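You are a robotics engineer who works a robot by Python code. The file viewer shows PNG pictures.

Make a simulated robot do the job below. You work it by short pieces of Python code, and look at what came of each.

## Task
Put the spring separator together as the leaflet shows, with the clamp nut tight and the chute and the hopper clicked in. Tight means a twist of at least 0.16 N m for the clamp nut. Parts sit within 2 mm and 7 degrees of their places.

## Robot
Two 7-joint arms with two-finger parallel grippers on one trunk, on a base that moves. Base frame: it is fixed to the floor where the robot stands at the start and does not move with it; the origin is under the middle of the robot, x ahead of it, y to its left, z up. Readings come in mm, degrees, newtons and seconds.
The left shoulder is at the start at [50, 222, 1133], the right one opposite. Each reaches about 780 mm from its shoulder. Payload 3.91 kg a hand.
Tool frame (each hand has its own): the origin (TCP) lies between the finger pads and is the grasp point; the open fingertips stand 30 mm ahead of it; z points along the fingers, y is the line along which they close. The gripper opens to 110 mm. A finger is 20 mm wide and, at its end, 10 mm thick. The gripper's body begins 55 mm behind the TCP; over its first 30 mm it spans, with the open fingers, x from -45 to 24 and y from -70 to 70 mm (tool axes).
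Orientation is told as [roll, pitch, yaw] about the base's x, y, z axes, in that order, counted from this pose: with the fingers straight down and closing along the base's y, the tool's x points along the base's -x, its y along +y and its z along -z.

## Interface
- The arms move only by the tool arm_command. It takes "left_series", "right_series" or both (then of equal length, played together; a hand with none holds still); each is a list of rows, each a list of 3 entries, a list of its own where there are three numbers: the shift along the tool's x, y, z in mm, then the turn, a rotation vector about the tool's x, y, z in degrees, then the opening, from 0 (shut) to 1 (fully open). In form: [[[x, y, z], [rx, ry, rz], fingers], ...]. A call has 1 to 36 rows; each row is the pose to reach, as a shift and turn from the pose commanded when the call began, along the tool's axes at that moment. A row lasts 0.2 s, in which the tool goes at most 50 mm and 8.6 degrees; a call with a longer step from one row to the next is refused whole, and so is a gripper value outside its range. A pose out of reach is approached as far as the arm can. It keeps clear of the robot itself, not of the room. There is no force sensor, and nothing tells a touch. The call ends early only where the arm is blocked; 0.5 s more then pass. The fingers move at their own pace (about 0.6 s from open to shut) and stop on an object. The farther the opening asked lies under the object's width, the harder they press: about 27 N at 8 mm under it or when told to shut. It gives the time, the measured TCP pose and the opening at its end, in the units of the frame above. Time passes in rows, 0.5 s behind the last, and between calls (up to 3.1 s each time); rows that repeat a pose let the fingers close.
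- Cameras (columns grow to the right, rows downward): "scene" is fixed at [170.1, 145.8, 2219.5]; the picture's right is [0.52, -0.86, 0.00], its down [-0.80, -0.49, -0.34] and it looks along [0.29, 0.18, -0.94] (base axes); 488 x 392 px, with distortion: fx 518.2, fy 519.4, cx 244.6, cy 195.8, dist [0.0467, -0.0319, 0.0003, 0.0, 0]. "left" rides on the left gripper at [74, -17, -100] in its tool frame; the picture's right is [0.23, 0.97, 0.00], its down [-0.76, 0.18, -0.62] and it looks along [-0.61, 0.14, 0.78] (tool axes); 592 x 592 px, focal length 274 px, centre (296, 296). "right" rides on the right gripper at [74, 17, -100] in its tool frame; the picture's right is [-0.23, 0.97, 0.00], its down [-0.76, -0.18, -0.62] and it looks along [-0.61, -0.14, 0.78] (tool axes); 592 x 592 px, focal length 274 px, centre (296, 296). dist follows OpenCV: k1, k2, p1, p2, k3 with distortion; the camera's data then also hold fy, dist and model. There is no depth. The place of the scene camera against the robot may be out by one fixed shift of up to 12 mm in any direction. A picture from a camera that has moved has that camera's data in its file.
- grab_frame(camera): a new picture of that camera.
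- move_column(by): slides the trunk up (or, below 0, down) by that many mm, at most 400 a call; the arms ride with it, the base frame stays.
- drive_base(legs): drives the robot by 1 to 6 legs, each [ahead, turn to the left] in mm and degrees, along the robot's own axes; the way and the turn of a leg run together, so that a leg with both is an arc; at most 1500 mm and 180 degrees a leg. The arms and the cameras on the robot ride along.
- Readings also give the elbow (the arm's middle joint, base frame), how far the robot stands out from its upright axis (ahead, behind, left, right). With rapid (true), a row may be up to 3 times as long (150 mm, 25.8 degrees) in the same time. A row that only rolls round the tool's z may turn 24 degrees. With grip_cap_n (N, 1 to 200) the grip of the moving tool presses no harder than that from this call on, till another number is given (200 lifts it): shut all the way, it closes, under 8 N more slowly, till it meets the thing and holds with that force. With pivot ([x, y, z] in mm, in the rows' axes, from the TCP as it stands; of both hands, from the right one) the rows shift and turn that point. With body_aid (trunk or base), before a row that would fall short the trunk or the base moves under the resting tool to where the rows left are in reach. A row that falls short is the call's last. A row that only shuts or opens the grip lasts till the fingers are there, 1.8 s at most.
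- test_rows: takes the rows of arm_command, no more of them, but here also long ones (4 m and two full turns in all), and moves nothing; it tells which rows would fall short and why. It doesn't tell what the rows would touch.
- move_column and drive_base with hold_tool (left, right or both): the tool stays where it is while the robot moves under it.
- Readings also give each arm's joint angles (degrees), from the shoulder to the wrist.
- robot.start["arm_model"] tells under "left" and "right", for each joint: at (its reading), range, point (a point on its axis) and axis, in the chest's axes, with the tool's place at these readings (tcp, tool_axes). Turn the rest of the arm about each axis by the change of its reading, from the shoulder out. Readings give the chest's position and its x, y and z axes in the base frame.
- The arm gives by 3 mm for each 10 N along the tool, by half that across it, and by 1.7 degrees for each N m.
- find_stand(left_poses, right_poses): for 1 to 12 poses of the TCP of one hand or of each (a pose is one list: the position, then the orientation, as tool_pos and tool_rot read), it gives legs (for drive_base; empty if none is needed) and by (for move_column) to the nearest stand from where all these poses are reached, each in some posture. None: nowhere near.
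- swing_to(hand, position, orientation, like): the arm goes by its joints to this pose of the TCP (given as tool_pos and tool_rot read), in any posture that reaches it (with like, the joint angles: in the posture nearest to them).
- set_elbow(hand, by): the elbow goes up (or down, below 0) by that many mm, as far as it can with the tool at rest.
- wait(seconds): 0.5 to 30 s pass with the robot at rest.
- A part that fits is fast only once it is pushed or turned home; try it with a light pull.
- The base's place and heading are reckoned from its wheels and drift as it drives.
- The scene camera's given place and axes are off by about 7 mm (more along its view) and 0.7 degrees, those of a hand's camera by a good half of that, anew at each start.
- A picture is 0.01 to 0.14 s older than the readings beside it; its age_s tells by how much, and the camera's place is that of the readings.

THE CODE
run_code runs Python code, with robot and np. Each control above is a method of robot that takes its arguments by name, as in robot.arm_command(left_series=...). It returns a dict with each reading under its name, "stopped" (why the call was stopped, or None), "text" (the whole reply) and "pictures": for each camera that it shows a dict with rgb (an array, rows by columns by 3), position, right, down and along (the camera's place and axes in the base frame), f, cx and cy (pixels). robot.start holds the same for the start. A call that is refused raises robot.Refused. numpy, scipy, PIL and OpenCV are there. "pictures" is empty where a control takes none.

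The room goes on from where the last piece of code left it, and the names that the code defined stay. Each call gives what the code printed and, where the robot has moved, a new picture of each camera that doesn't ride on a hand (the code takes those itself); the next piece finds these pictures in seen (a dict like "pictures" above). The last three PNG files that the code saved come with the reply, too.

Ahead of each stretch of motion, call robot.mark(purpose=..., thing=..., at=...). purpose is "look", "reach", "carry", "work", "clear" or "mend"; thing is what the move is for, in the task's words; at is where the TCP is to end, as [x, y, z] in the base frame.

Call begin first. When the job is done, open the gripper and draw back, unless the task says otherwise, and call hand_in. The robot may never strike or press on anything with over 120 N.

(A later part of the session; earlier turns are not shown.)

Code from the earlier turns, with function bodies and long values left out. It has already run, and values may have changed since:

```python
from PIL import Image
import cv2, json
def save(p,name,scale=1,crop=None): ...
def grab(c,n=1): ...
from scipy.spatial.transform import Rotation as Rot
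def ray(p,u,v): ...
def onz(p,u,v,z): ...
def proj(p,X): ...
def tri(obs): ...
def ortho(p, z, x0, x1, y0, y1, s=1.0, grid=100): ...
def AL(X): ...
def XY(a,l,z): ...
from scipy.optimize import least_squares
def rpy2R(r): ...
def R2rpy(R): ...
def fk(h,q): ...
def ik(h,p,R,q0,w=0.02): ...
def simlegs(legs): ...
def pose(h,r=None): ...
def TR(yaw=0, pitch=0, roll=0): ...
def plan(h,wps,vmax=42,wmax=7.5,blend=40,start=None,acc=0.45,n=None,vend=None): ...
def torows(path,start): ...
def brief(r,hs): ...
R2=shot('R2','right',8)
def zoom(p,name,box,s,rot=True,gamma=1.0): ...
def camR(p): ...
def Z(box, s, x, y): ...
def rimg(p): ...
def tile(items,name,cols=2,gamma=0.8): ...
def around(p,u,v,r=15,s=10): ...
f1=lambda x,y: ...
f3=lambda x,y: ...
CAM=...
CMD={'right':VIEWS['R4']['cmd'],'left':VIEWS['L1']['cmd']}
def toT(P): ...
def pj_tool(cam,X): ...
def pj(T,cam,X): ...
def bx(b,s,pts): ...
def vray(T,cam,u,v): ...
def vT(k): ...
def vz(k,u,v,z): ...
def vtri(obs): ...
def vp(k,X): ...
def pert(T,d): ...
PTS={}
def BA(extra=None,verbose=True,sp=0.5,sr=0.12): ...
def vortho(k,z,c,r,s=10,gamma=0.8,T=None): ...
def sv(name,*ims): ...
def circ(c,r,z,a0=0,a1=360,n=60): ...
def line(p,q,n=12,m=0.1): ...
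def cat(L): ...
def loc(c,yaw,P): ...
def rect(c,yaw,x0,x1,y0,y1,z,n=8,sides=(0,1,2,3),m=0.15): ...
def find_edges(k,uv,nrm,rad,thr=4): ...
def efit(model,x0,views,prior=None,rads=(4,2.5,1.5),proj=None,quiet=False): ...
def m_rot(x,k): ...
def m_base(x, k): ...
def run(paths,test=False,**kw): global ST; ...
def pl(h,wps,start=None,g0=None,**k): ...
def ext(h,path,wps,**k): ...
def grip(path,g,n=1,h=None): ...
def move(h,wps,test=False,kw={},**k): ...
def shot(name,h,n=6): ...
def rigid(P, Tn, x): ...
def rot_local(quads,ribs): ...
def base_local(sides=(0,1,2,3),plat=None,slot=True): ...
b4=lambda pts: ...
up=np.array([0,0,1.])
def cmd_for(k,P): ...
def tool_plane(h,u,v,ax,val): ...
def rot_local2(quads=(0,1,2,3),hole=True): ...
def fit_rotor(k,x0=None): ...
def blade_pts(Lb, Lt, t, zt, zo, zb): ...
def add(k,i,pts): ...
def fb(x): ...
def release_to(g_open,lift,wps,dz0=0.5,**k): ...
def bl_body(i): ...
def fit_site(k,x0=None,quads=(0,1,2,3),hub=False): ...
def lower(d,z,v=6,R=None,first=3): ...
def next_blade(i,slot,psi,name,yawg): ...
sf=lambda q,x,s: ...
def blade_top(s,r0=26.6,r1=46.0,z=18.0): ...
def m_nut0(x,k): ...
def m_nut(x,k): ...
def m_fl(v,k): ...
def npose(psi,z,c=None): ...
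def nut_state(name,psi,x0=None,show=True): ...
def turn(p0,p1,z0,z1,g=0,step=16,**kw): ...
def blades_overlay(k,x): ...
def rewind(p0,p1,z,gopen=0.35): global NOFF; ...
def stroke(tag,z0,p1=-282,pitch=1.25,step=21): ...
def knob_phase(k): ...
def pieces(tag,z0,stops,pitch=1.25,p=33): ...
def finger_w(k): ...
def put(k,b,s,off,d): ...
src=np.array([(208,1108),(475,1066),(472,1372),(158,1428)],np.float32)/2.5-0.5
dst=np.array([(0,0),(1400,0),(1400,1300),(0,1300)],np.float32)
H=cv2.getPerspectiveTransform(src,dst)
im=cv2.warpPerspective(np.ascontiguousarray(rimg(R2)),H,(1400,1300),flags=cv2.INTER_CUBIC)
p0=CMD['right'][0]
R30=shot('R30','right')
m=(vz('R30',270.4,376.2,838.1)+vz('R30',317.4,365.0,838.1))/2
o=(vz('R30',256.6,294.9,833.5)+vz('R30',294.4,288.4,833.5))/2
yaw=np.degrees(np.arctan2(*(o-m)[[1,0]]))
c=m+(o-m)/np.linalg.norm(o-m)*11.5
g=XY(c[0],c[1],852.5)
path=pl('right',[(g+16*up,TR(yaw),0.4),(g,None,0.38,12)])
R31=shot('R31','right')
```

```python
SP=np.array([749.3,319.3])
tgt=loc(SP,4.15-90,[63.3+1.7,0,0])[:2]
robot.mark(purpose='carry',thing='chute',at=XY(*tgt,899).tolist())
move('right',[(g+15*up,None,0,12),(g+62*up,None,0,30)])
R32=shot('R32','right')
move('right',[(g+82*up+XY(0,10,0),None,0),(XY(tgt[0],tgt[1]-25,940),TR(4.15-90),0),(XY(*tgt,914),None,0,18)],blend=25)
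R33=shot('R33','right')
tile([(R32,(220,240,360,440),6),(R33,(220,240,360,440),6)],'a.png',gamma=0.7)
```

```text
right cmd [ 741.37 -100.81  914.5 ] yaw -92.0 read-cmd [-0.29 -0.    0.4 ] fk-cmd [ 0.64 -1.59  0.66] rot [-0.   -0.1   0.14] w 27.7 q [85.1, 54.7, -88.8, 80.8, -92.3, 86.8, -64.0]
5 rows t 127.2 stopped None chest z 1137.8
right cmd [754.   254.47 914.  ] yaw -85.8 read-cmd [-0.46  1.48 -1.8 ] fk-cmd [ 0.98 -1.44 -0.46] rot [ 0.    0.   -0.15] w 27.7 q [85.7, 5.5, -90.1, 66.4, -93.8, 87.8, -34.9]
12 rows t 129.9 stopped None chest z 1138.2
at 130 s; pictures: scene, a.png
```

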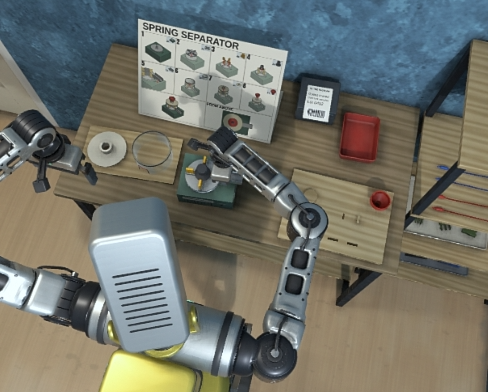

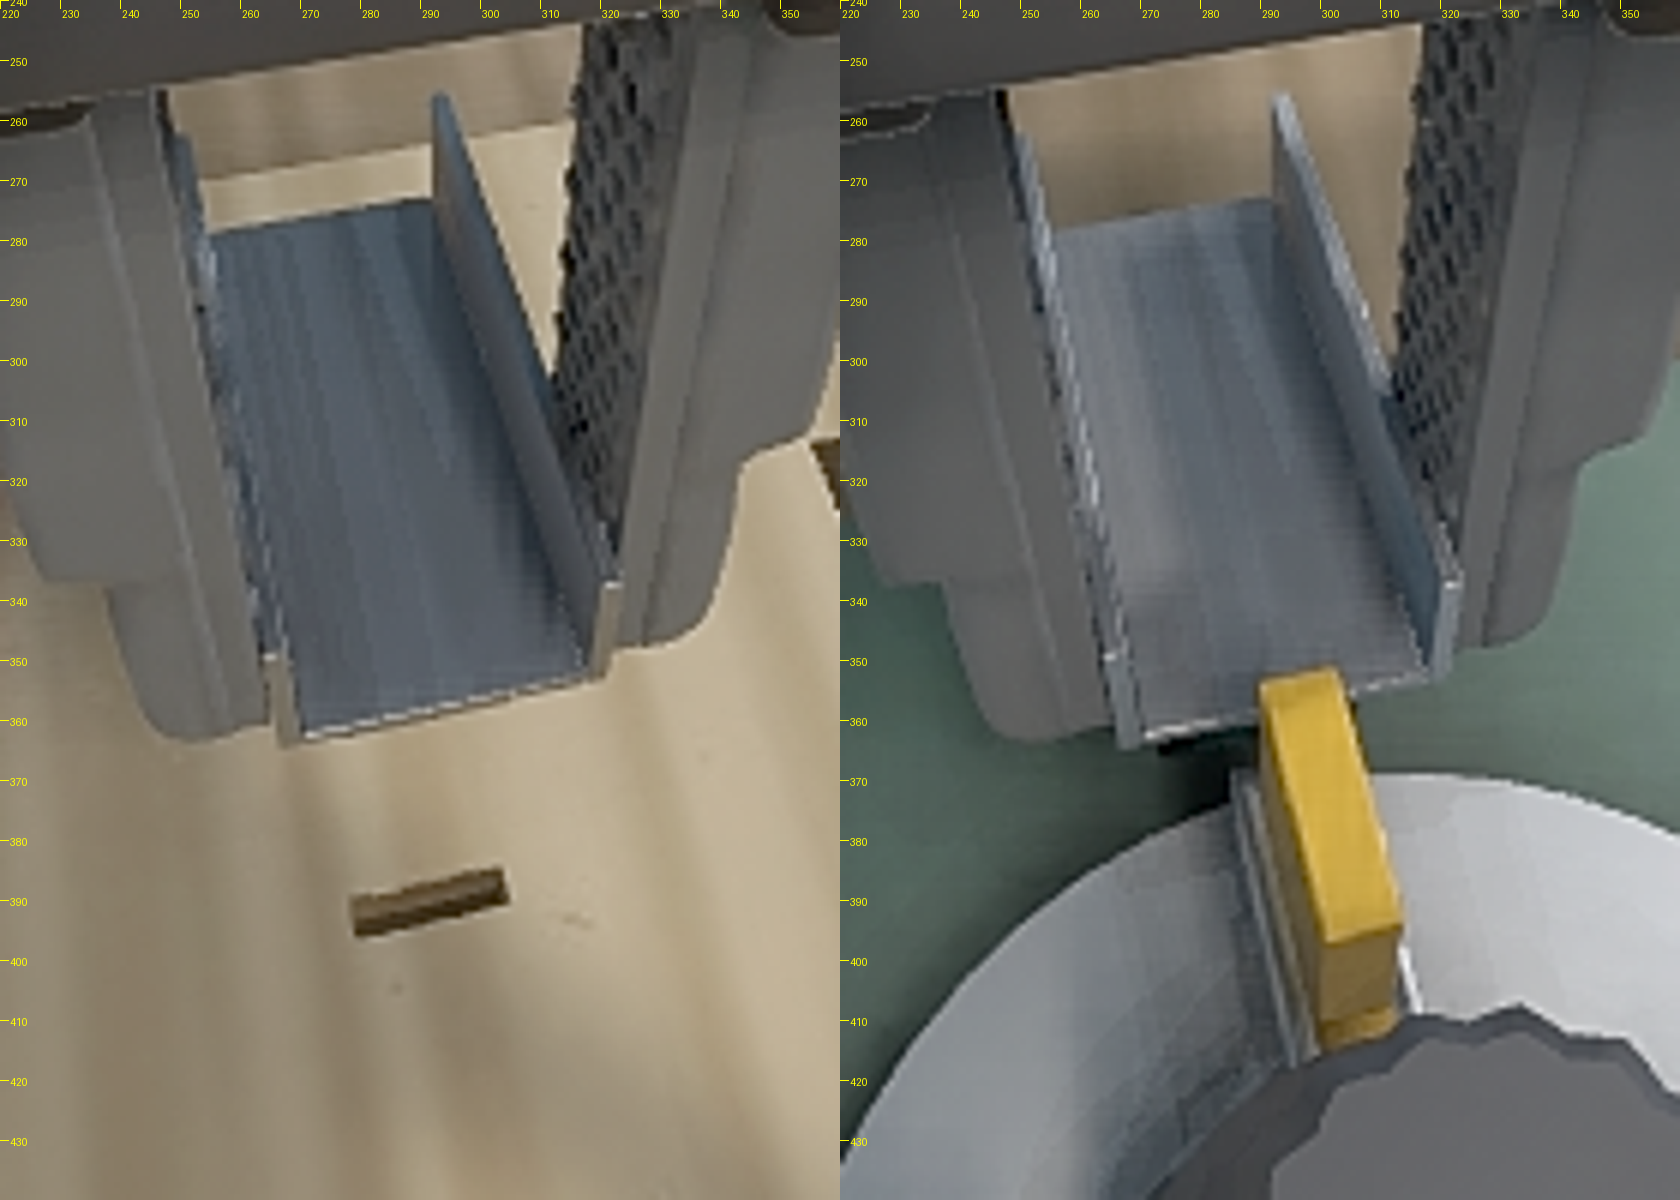

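```python
Q=np.array([vz('R32',220+x/6,240+y/6,810) for x,y in [(349,898),(502,867),(510,903),(354,939)]]);print(Q,Q.mean(0))
T=vT('R32');print('board slot in tool',(Q.mean(0)-T[0])@T[1])
def ch_model(L=62.0,W=13.5,H=14.7,sl=0.04):
    return dict(IFt=[0,W,0],INt=[0,-W,0],OFt=[-L,W,L*sl],ONt=[-L,-W,L*sl],OFf=[-L,W-0.8,L*sl+H],ONf=[-L,-W+.8,L*sl+H],IFf=[0,W-.8,H],INf=[0,-W+.8,H])
ob=dict(zip(['IFt','INt','OFt','ONt','ONf','IFf','INf'],bx((220,240),8,[(365,875),(817,778),(239,180),(587,123),(576,263),(398,982),(790,902)])))
def fch(v):
    M=ch_model(H=v[6],W=v[7]);R=Rot.from_rotvec(v[3:6],degrees=True).as_matrix()
    return np.r_[np.concatenate([(pj_tool(CAM['right'],R@M[n]+v[:3])[0]-ob[n])/0.35 for n in ob]),(v[2]-14.4)/0.7,(v[7]-13.5)/0.15,v[3]/.5,v[5]/.5]
s=least_squares(fch,[11.5,0,14.4,0,0,0,14.7,13.5]);print(s.x,np.sqrt(np.diag(np.linalg.inv(s.jac.T@s.jac))),s.cost)
CHP=s.x;Rch=Rot.from_rotvec(CHP[3:6],degrees=True).as_matrix()
print('tab top',Rch@[-9.8,0,16.7]+CHP[:3],'tab bottom',Rch@[-9.8,0,32.4]+CHP[:3])
x,M=fit_site('R33',[749,319.8,883.8,0,0,4.2])
tile([(R33,(100,230,500,592),3,[(vp('R33',rigid(*M,x)[0]),'red'),(vp('R33',rigid(*rect((0,0),0,-10.3,10.3,-66.45,-60.15,-23.7,n=6,m=0),x)[0]),'yellow')])],'a.png')
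```

```text
[[ 750.99 -102.14  810.  ]
 [ 731.4  -100.94  810.  ]
 [ 731.71  -96.29  810.  ]
 [ 751.52  -97.03  810.  ]] [741.41 -99.1  810.  ]
board slot in tool [  1.71  -0.03 104.5 ]
[11.67 -0.13 14.24 -0.05  1.08 -0.12 14.95 13.59] [0.33 0.12 0.61 0.32 0.33 0.14 0.33 0.08] 2.49529726501001
tab top [ 2.18 -0.09 31.13] tab bottom [ 2.48 -0.08 46.82]
fit [749.36 317.76 884.77  -0.02  -0.35   4.46] sd [0.06 0.05 0.05 0.07 0.09 0.05] med px 0.12 n 137
at 130 s; pictures: a.png
```

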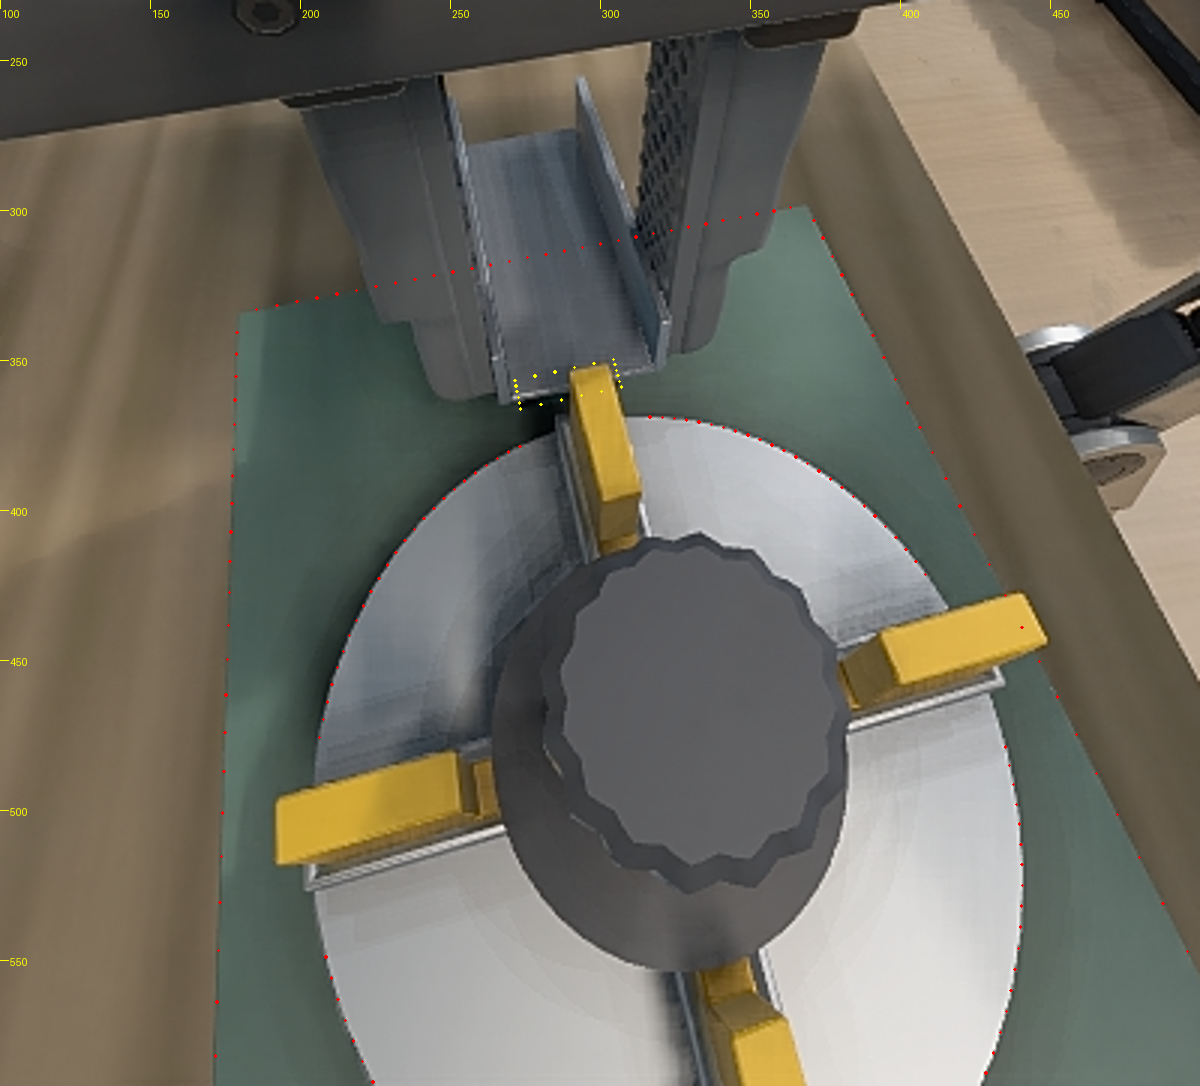

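```python
lower((0.55,-1.85),903,v=5,R=TR(-85.7),first=3)
def chute_state(k,x0):
    p=shot(k,'right');x,M=fit_site(k,x0);T=vT(k)
    tb=T[0]+T[1]@[2.1,-0.08,46.8];print('tab bottom (r, lat, z above housing top)',sf(tb,x,-90)-[0,0,x[2]-23.7])
    tile([(p,(220,240,360,400),7,[(pj_tool(CAM['right'],np.array([Rch@q+CHP[:3] for q in ch_model(H=CHP[6],W=CHP[7]).values()])),'red')])],'a.png',gamma=0.7);return x
xc=chute_state('R34',x-[0,0,1,0,0,0])
```

```text
right cmd [754.55 252.62 903.  ] yaw -85.7 read-cmd [0.02 1.96 2.8 ] fk-cmd [ 0.5  -0.85  2.47] rot [ 0.21 -0.18  0.1 ] w 27.7 q [84.9, 5.8, -90.5, 66.5, -94.3, 86.8, -35.5]
4 rows t 130.9 stopped None chest z 1138.3
fit [749.77 317.3  881.51  -0.11  -0.28   4.09] sd [0.06 0.05 0.05 0.08 0.08 0.05] med px 0.1 n 134
tab bottom (r, lat, z above housing top) [62.76  0.07 -1.61]
at 131 s; pictures: scene, a.png
```

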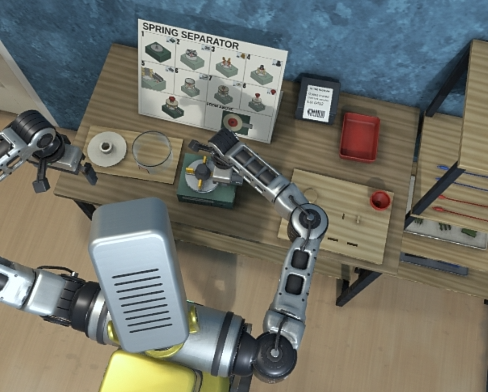

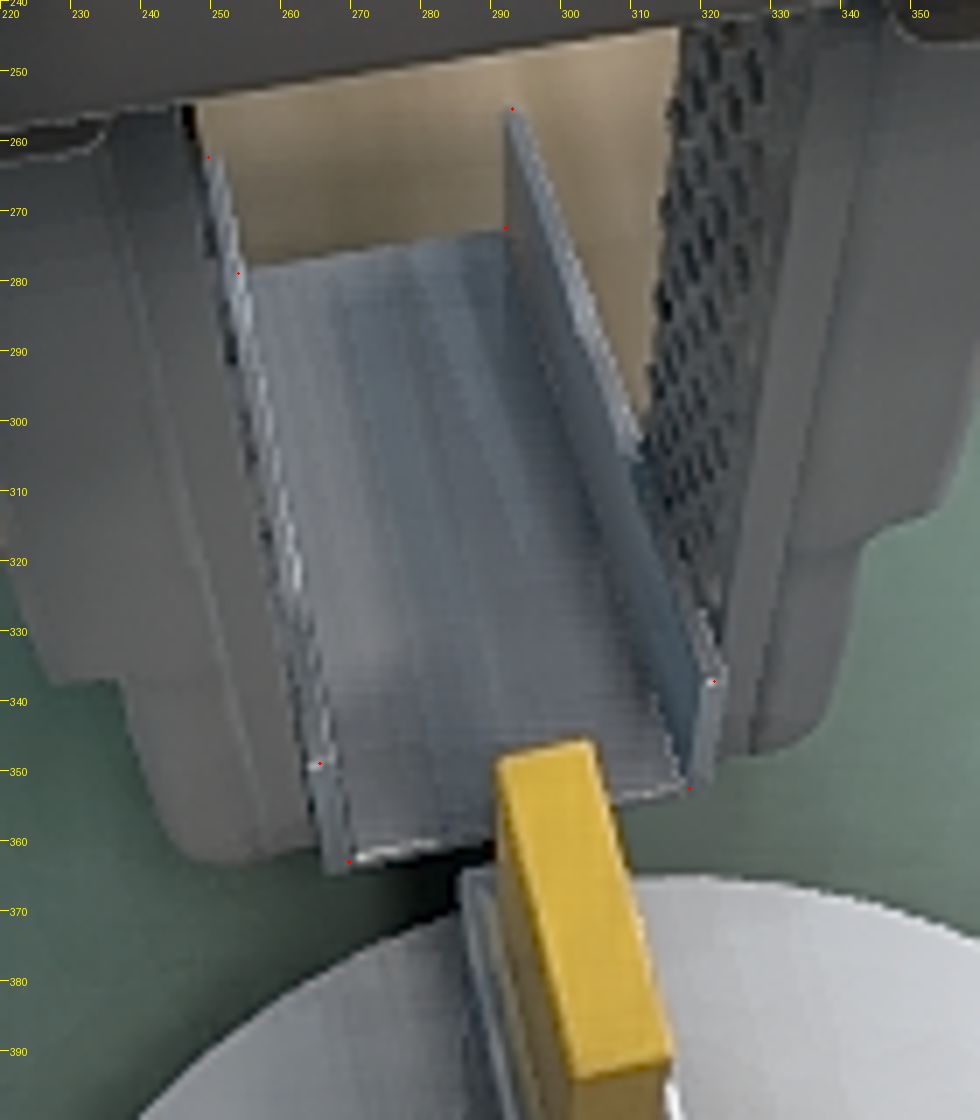

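```python
src=np.array([(478,1066),(750,1022),(793,1324),(475,1372)],np.float32)/2.5-0.5
H6=cv2.getPerspectiveTransform(src,dst);im=cv2.warpPerspective(np.ascontiguousarray(rimg(R2)),H6,(1400,1300),flags=cv2.INTER_CUBIC)
Image.fromarray((255*(im/255.)**0.8).astype(np.uint8)).crop((200,200,1200,1250)).resize((1500,1575),Image.BICUBIC).save('a.png')
sv('b.png',vortho('R32',810,(741.4,-99),14,30))
print(vT('R32')[0]+vT('R32')[1]@CAM['right'][0])
```

```text
[ 757.52  -28.53 1014.78]
at 131 s; pictures: a.png, b.png
```

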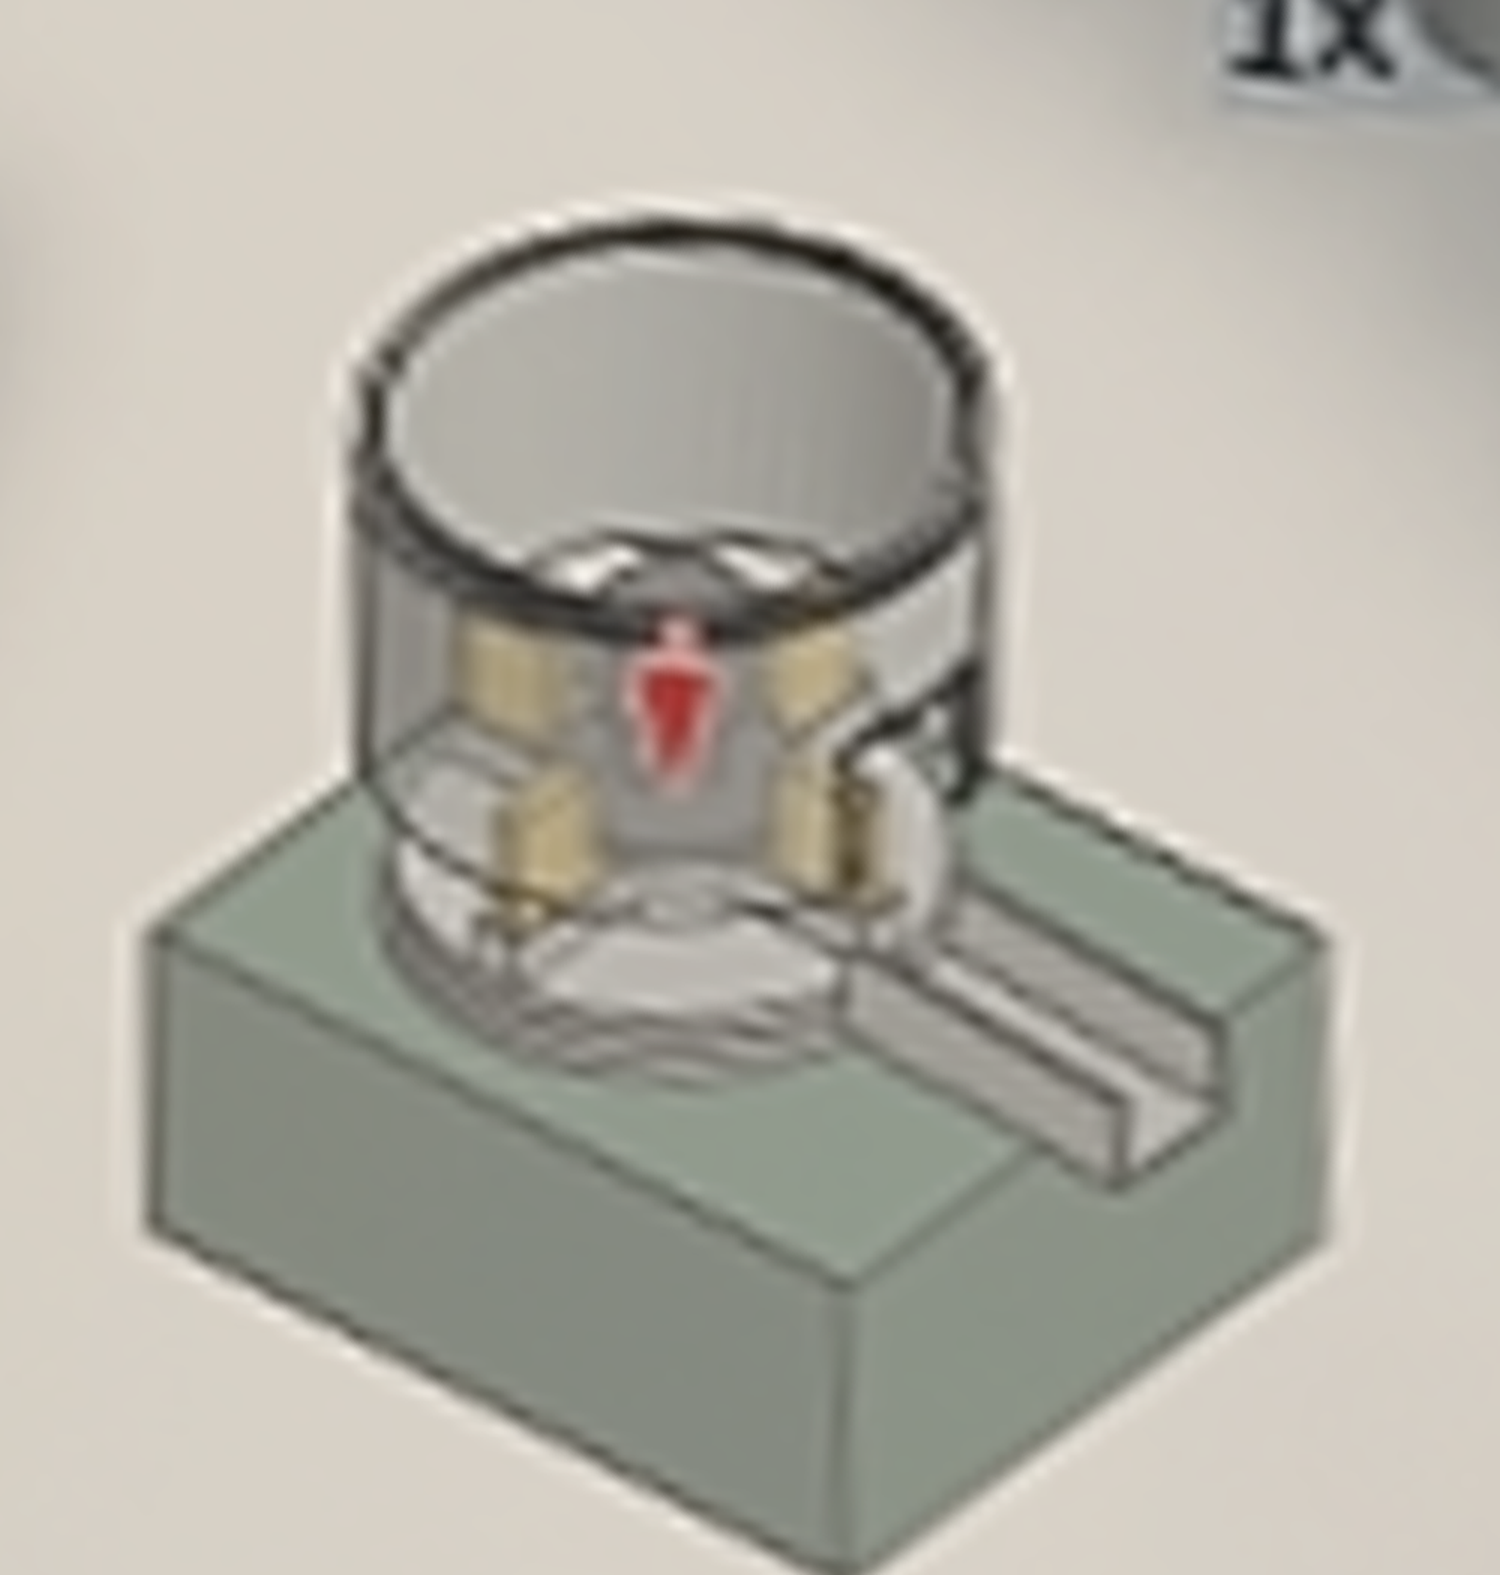

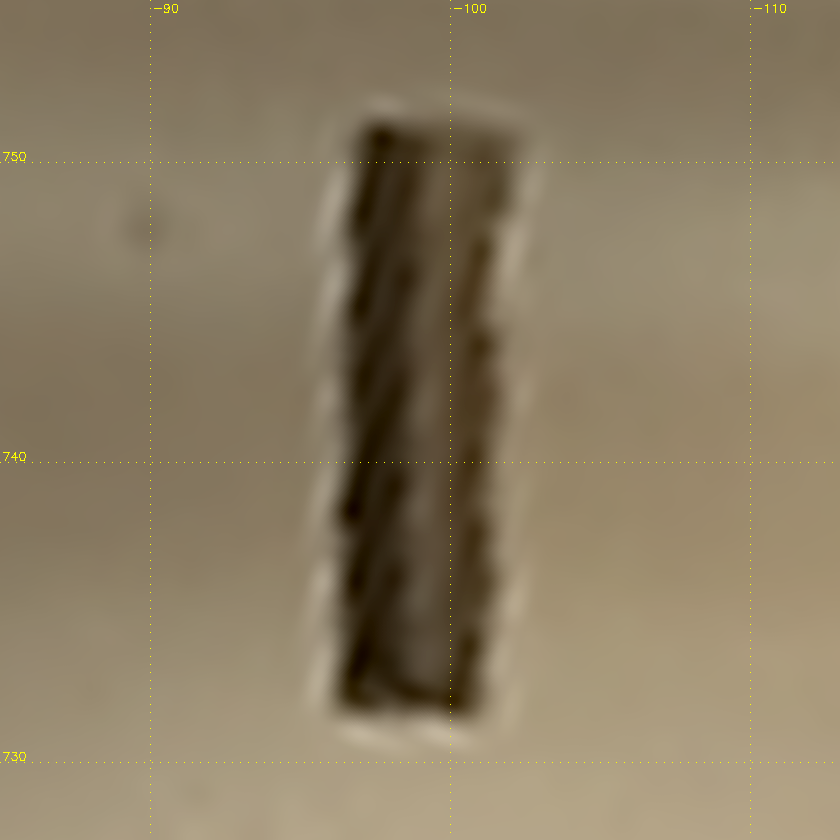

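```python
robot.mark(purpose='work',thing='chute',at=XY(754.55,252.6,899.6).tolist())
Rc_=CMD['right'][1]
run({'right':[(XY(754.55,252.62+d,z),Rc_,0) for d,z in [(-0.7,902),(0.5,900.3),(-0.2,898.6),(0,897.3)]]})
xc=chute_state('R35',xc-[0,0,0.5,0,0,0]);print('wall top above housing',897.3-14.24-(xc[2]-23.7))
```

```text
right cmd [754.55 252.62 897.3 ] yaw -85.7 read-cmd [-0.69  1.03  4.2 ] fk-cmd [0.5  1.04 4.8 ] rot [ 0.21 -0.18  0.1 ] w 27.7 q [84.5, 5.7, -90.7, 66.3, -94.5, 86.4, -35.7]
4 rows t 131.9 stopped None chest z 1138.9
fit [749.84 317.35 879.59  -0.25  -0.14   4.08] sd [0.05 0.05 0.05 0.08 0.08 0.05] med px 0.11 n 131
tab bottom (r, lat, z above housing top) [62.8   0.   -5.39]
wall top above housing 27.171781711676772
at 132 s; pictures: scene, a.png
```

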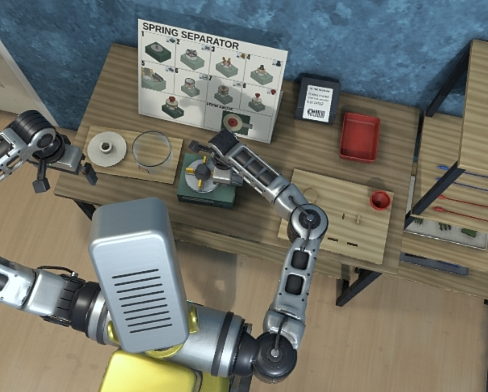

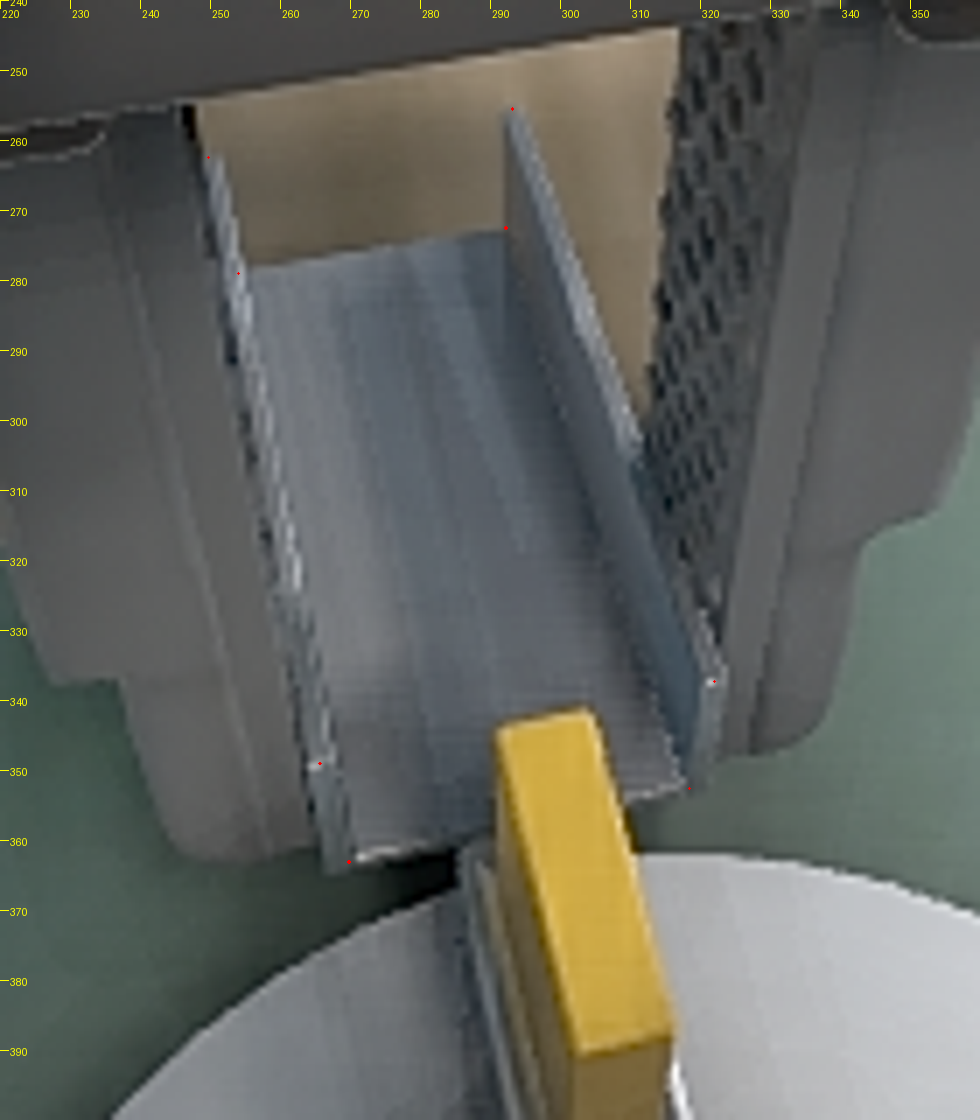

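```python
run({'right':[(XY(754.55,252.62,z),Rc_,0) for z in (895,893)]})
xc=chute_state('R36',xc-[0,0,2,0,0,0]);print('wall top above housing',893-14.24-(xc[2]-23.7))
```

```text
right cmd [754.55 252.62 893.  ] yaw -85.7 read-cmd [0.65 0.29 4.6 ] fk-cmd [0.84 1.07 4.74] rot [ 0.21 -0.08  0.1 ] w 27.7 q [84.1, 5.6, -90.9, 66.0, -94.7, 86.0, -35.8]
2 rows t 132.5 stopped None chest z 1138.8
fit [749.59 317.31 879.49  -0.18  -0.17   4.03] sd [0.05 0.05 0.04 0.07 0.07 0.05] med px 0.09 n 132
tab bottom (r, lat, z above housing top) [62.78  0.3  -9.59]
wall top above housing 22.966742244120496
at 133 s; pictures: scene, a.png
```

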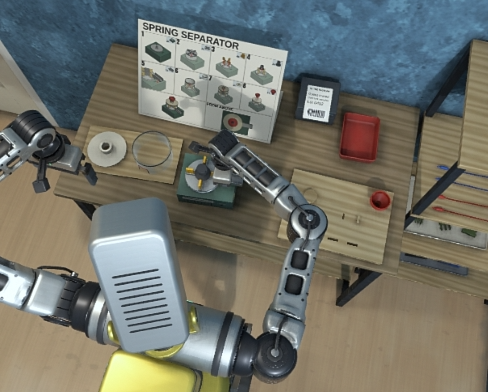

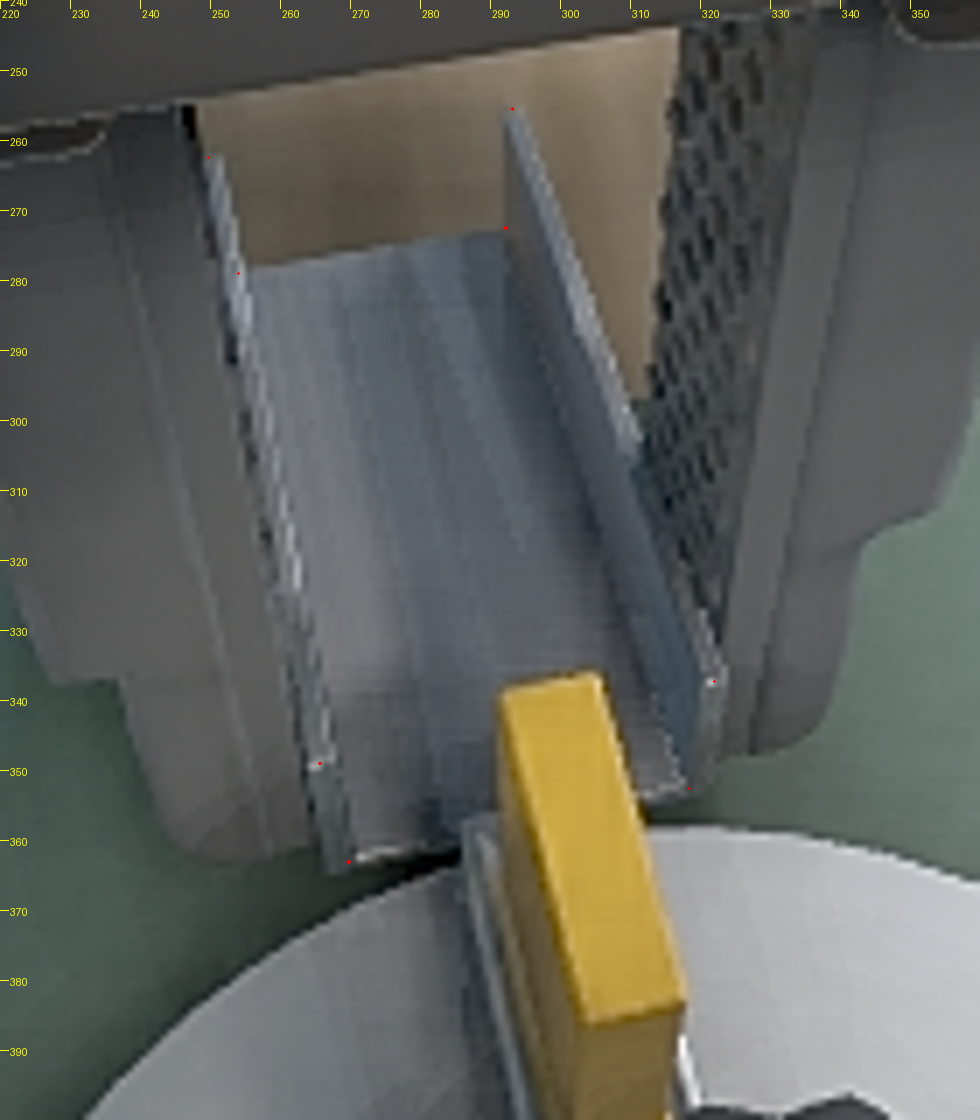

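```python
run({'right':[(XY(754.55,252.62,z),Rc_,0) for z in (891,889.5)]})
xc=chute_state('R37',xc-[0,0,2,0,0,0]);print('wall top above housing',889.5-14.24-(xc[2]-23.7))
```

```text
right cmd [754.55 252.62 889.5 ] yaw -85.7 read-cmd [-0.12  1.16  7.7 ] fk-cmd [0.47 0.8  7.31] rot [ 0.32 -0.28  0.1 ] w 27.7 q [84.0, 5.7, -91.0, 66.2, -94.9, 85.8, -35.7]
2 rows t 133.2 stopped None chest z 1138.9
fit [749.75 317.41 876.84  -0.28  -0.04   4.09] sd [0.06 0.05 0.04 0.07 0.08 0.04] med px 0.09 n 131
tab bottom (r, lat, z above housing top) [ 62.86   0.08 -10.44]
wall top above housing 22.116582757759033
at 133 s; pictures: scene, a.png
```

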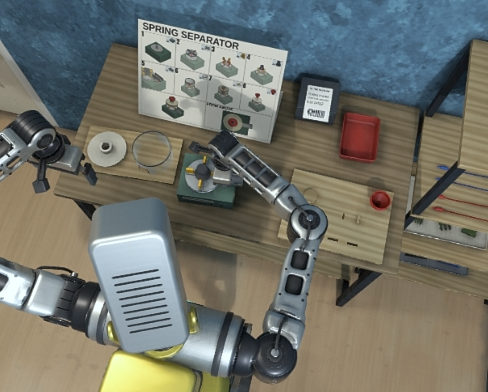

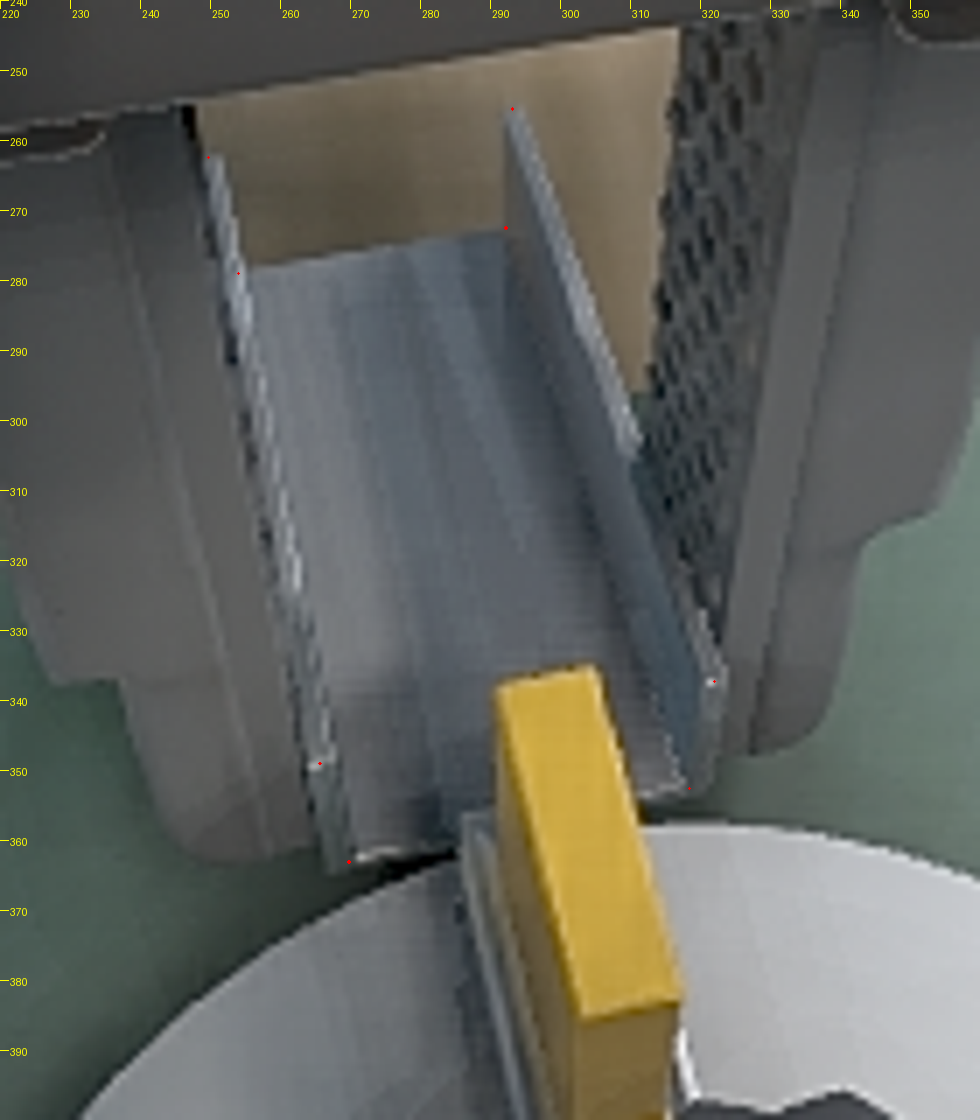

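```python
run({'right':[(XY(754.55,252.62,z),Rc_,0) for z in (887.8,886.5)]})
xc=chute_state('R38',xc-[0,0,2.7,0,0,0]);h1=886.5-14.24-(xc[2]-23.7);print('wall top above housing',h1)
if h1>21.6:
    run({'right':[(XY(754.55,252.62,z),Rc_,0) for z in (892,897,899.6)]})
    xc=chute_state('R39',xc+[0,0,12.8,0,0,0]);print('wall top above housing under pull',899.6-14.24-(xc[2]-23.7))
```

```text
right cmd [754.55 252.62 886.5 ] yaw -85.7 read-cmd [ 0.1  1.2 10.6] fk-cmd [ 0.21  1.01 10.61] rot [ 0.21 -0.18  0.1 ] w 27.7 q [84.0, 5.5, -91.0, 65.7, -94.8, 85.8, -36.0]
2 rows t 133.8 stopped None chest z 1138.9
fit [749.7  317.36 873.9   -0.26  -0.09   4.08] sd [0.05 0.05 0.04 0.06 0.07 0.04] med px 0.08 n 131
tab bottom (r, lat, z above housing top) [ 62.82   0.14 -10.5 ]
wall top above housing 22.056850679467857
right cmd [754.55 252.62 899.6 ] yaw -85.7 read-cmd [ 0.1  1.2 -2.5] fk-cmd [-0.35  1.19 -3.65] rot [ 0.21 -0.18  0.1 ] w 27.7 q [84.2, 5.8, -91.0, 66.6, -94.8, 86.0, -35.5]
3 rows t 134.7 stopped None chest z 1137.3
fit [749.69 317.34 887.02  -0.23  -0.12   4.08] sd [0.05 0.05 0.04 0.06 0.07 0.04] med px 0.08 n 132
tab bottom (r, lat, z above housing top) [ 62.8    0.15 -10.52]
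wall top above housing under pull 22.037799177572424
at 135 s; pictures: scene, a.png
```

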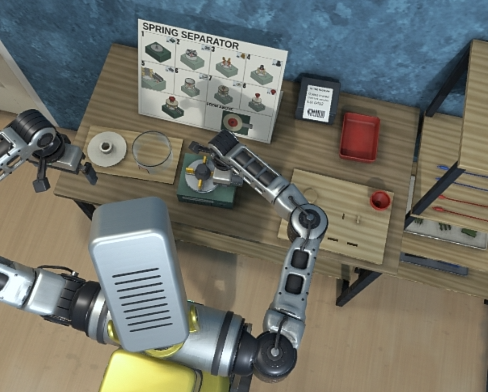

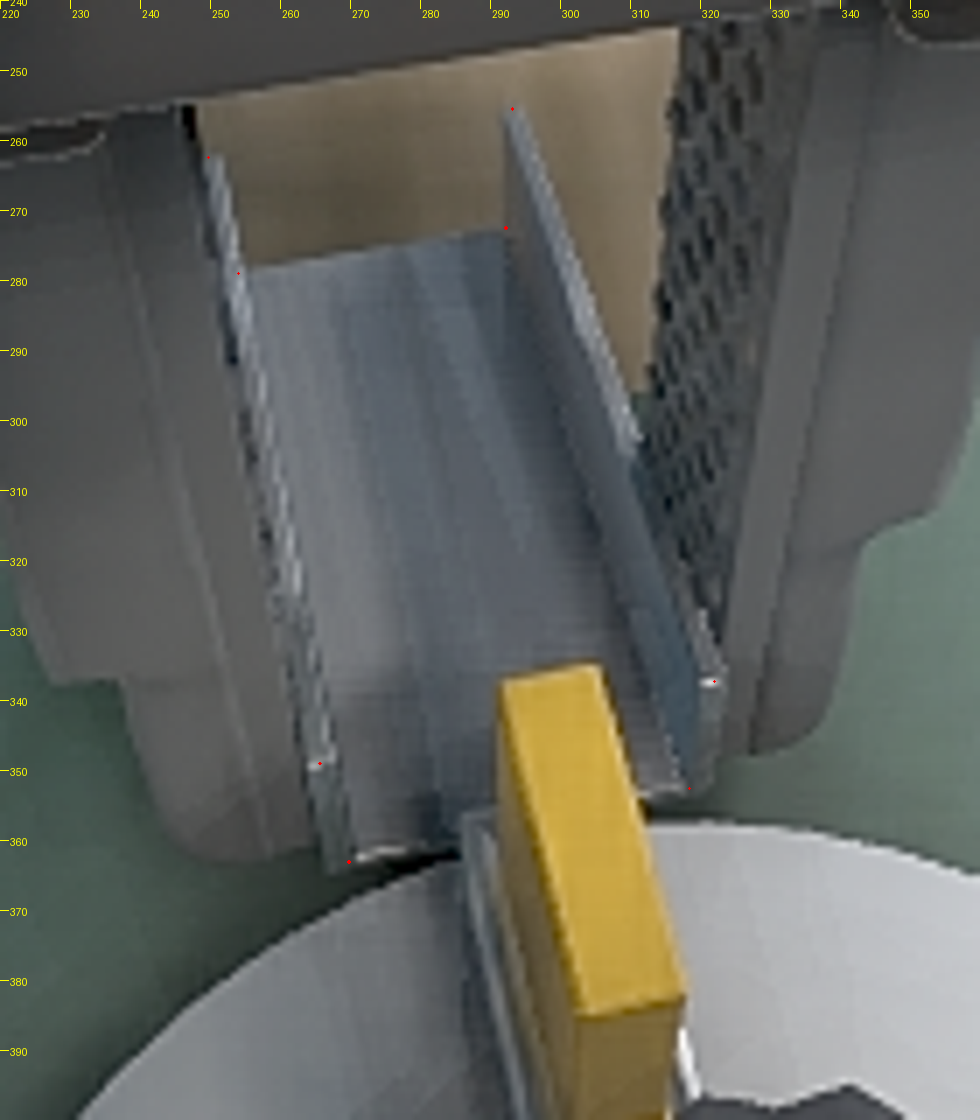

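```python
L3=shot('L3','left',8)
tile([(L3,(240,275,420,385),10)],'a.png',gamma=0.9)
f1=lambda x,y:(592-x/2,592-y/2)
tile([around(L3,*f1(*q)) for q in [(52,368),(293,399),(128,530),(697,480),(665,608),(384,428),(808,521),(777,575),(383,495),(533,637)]],'b.png',5)
```

```text
at 135 s; pictures: a.png, b.png
```

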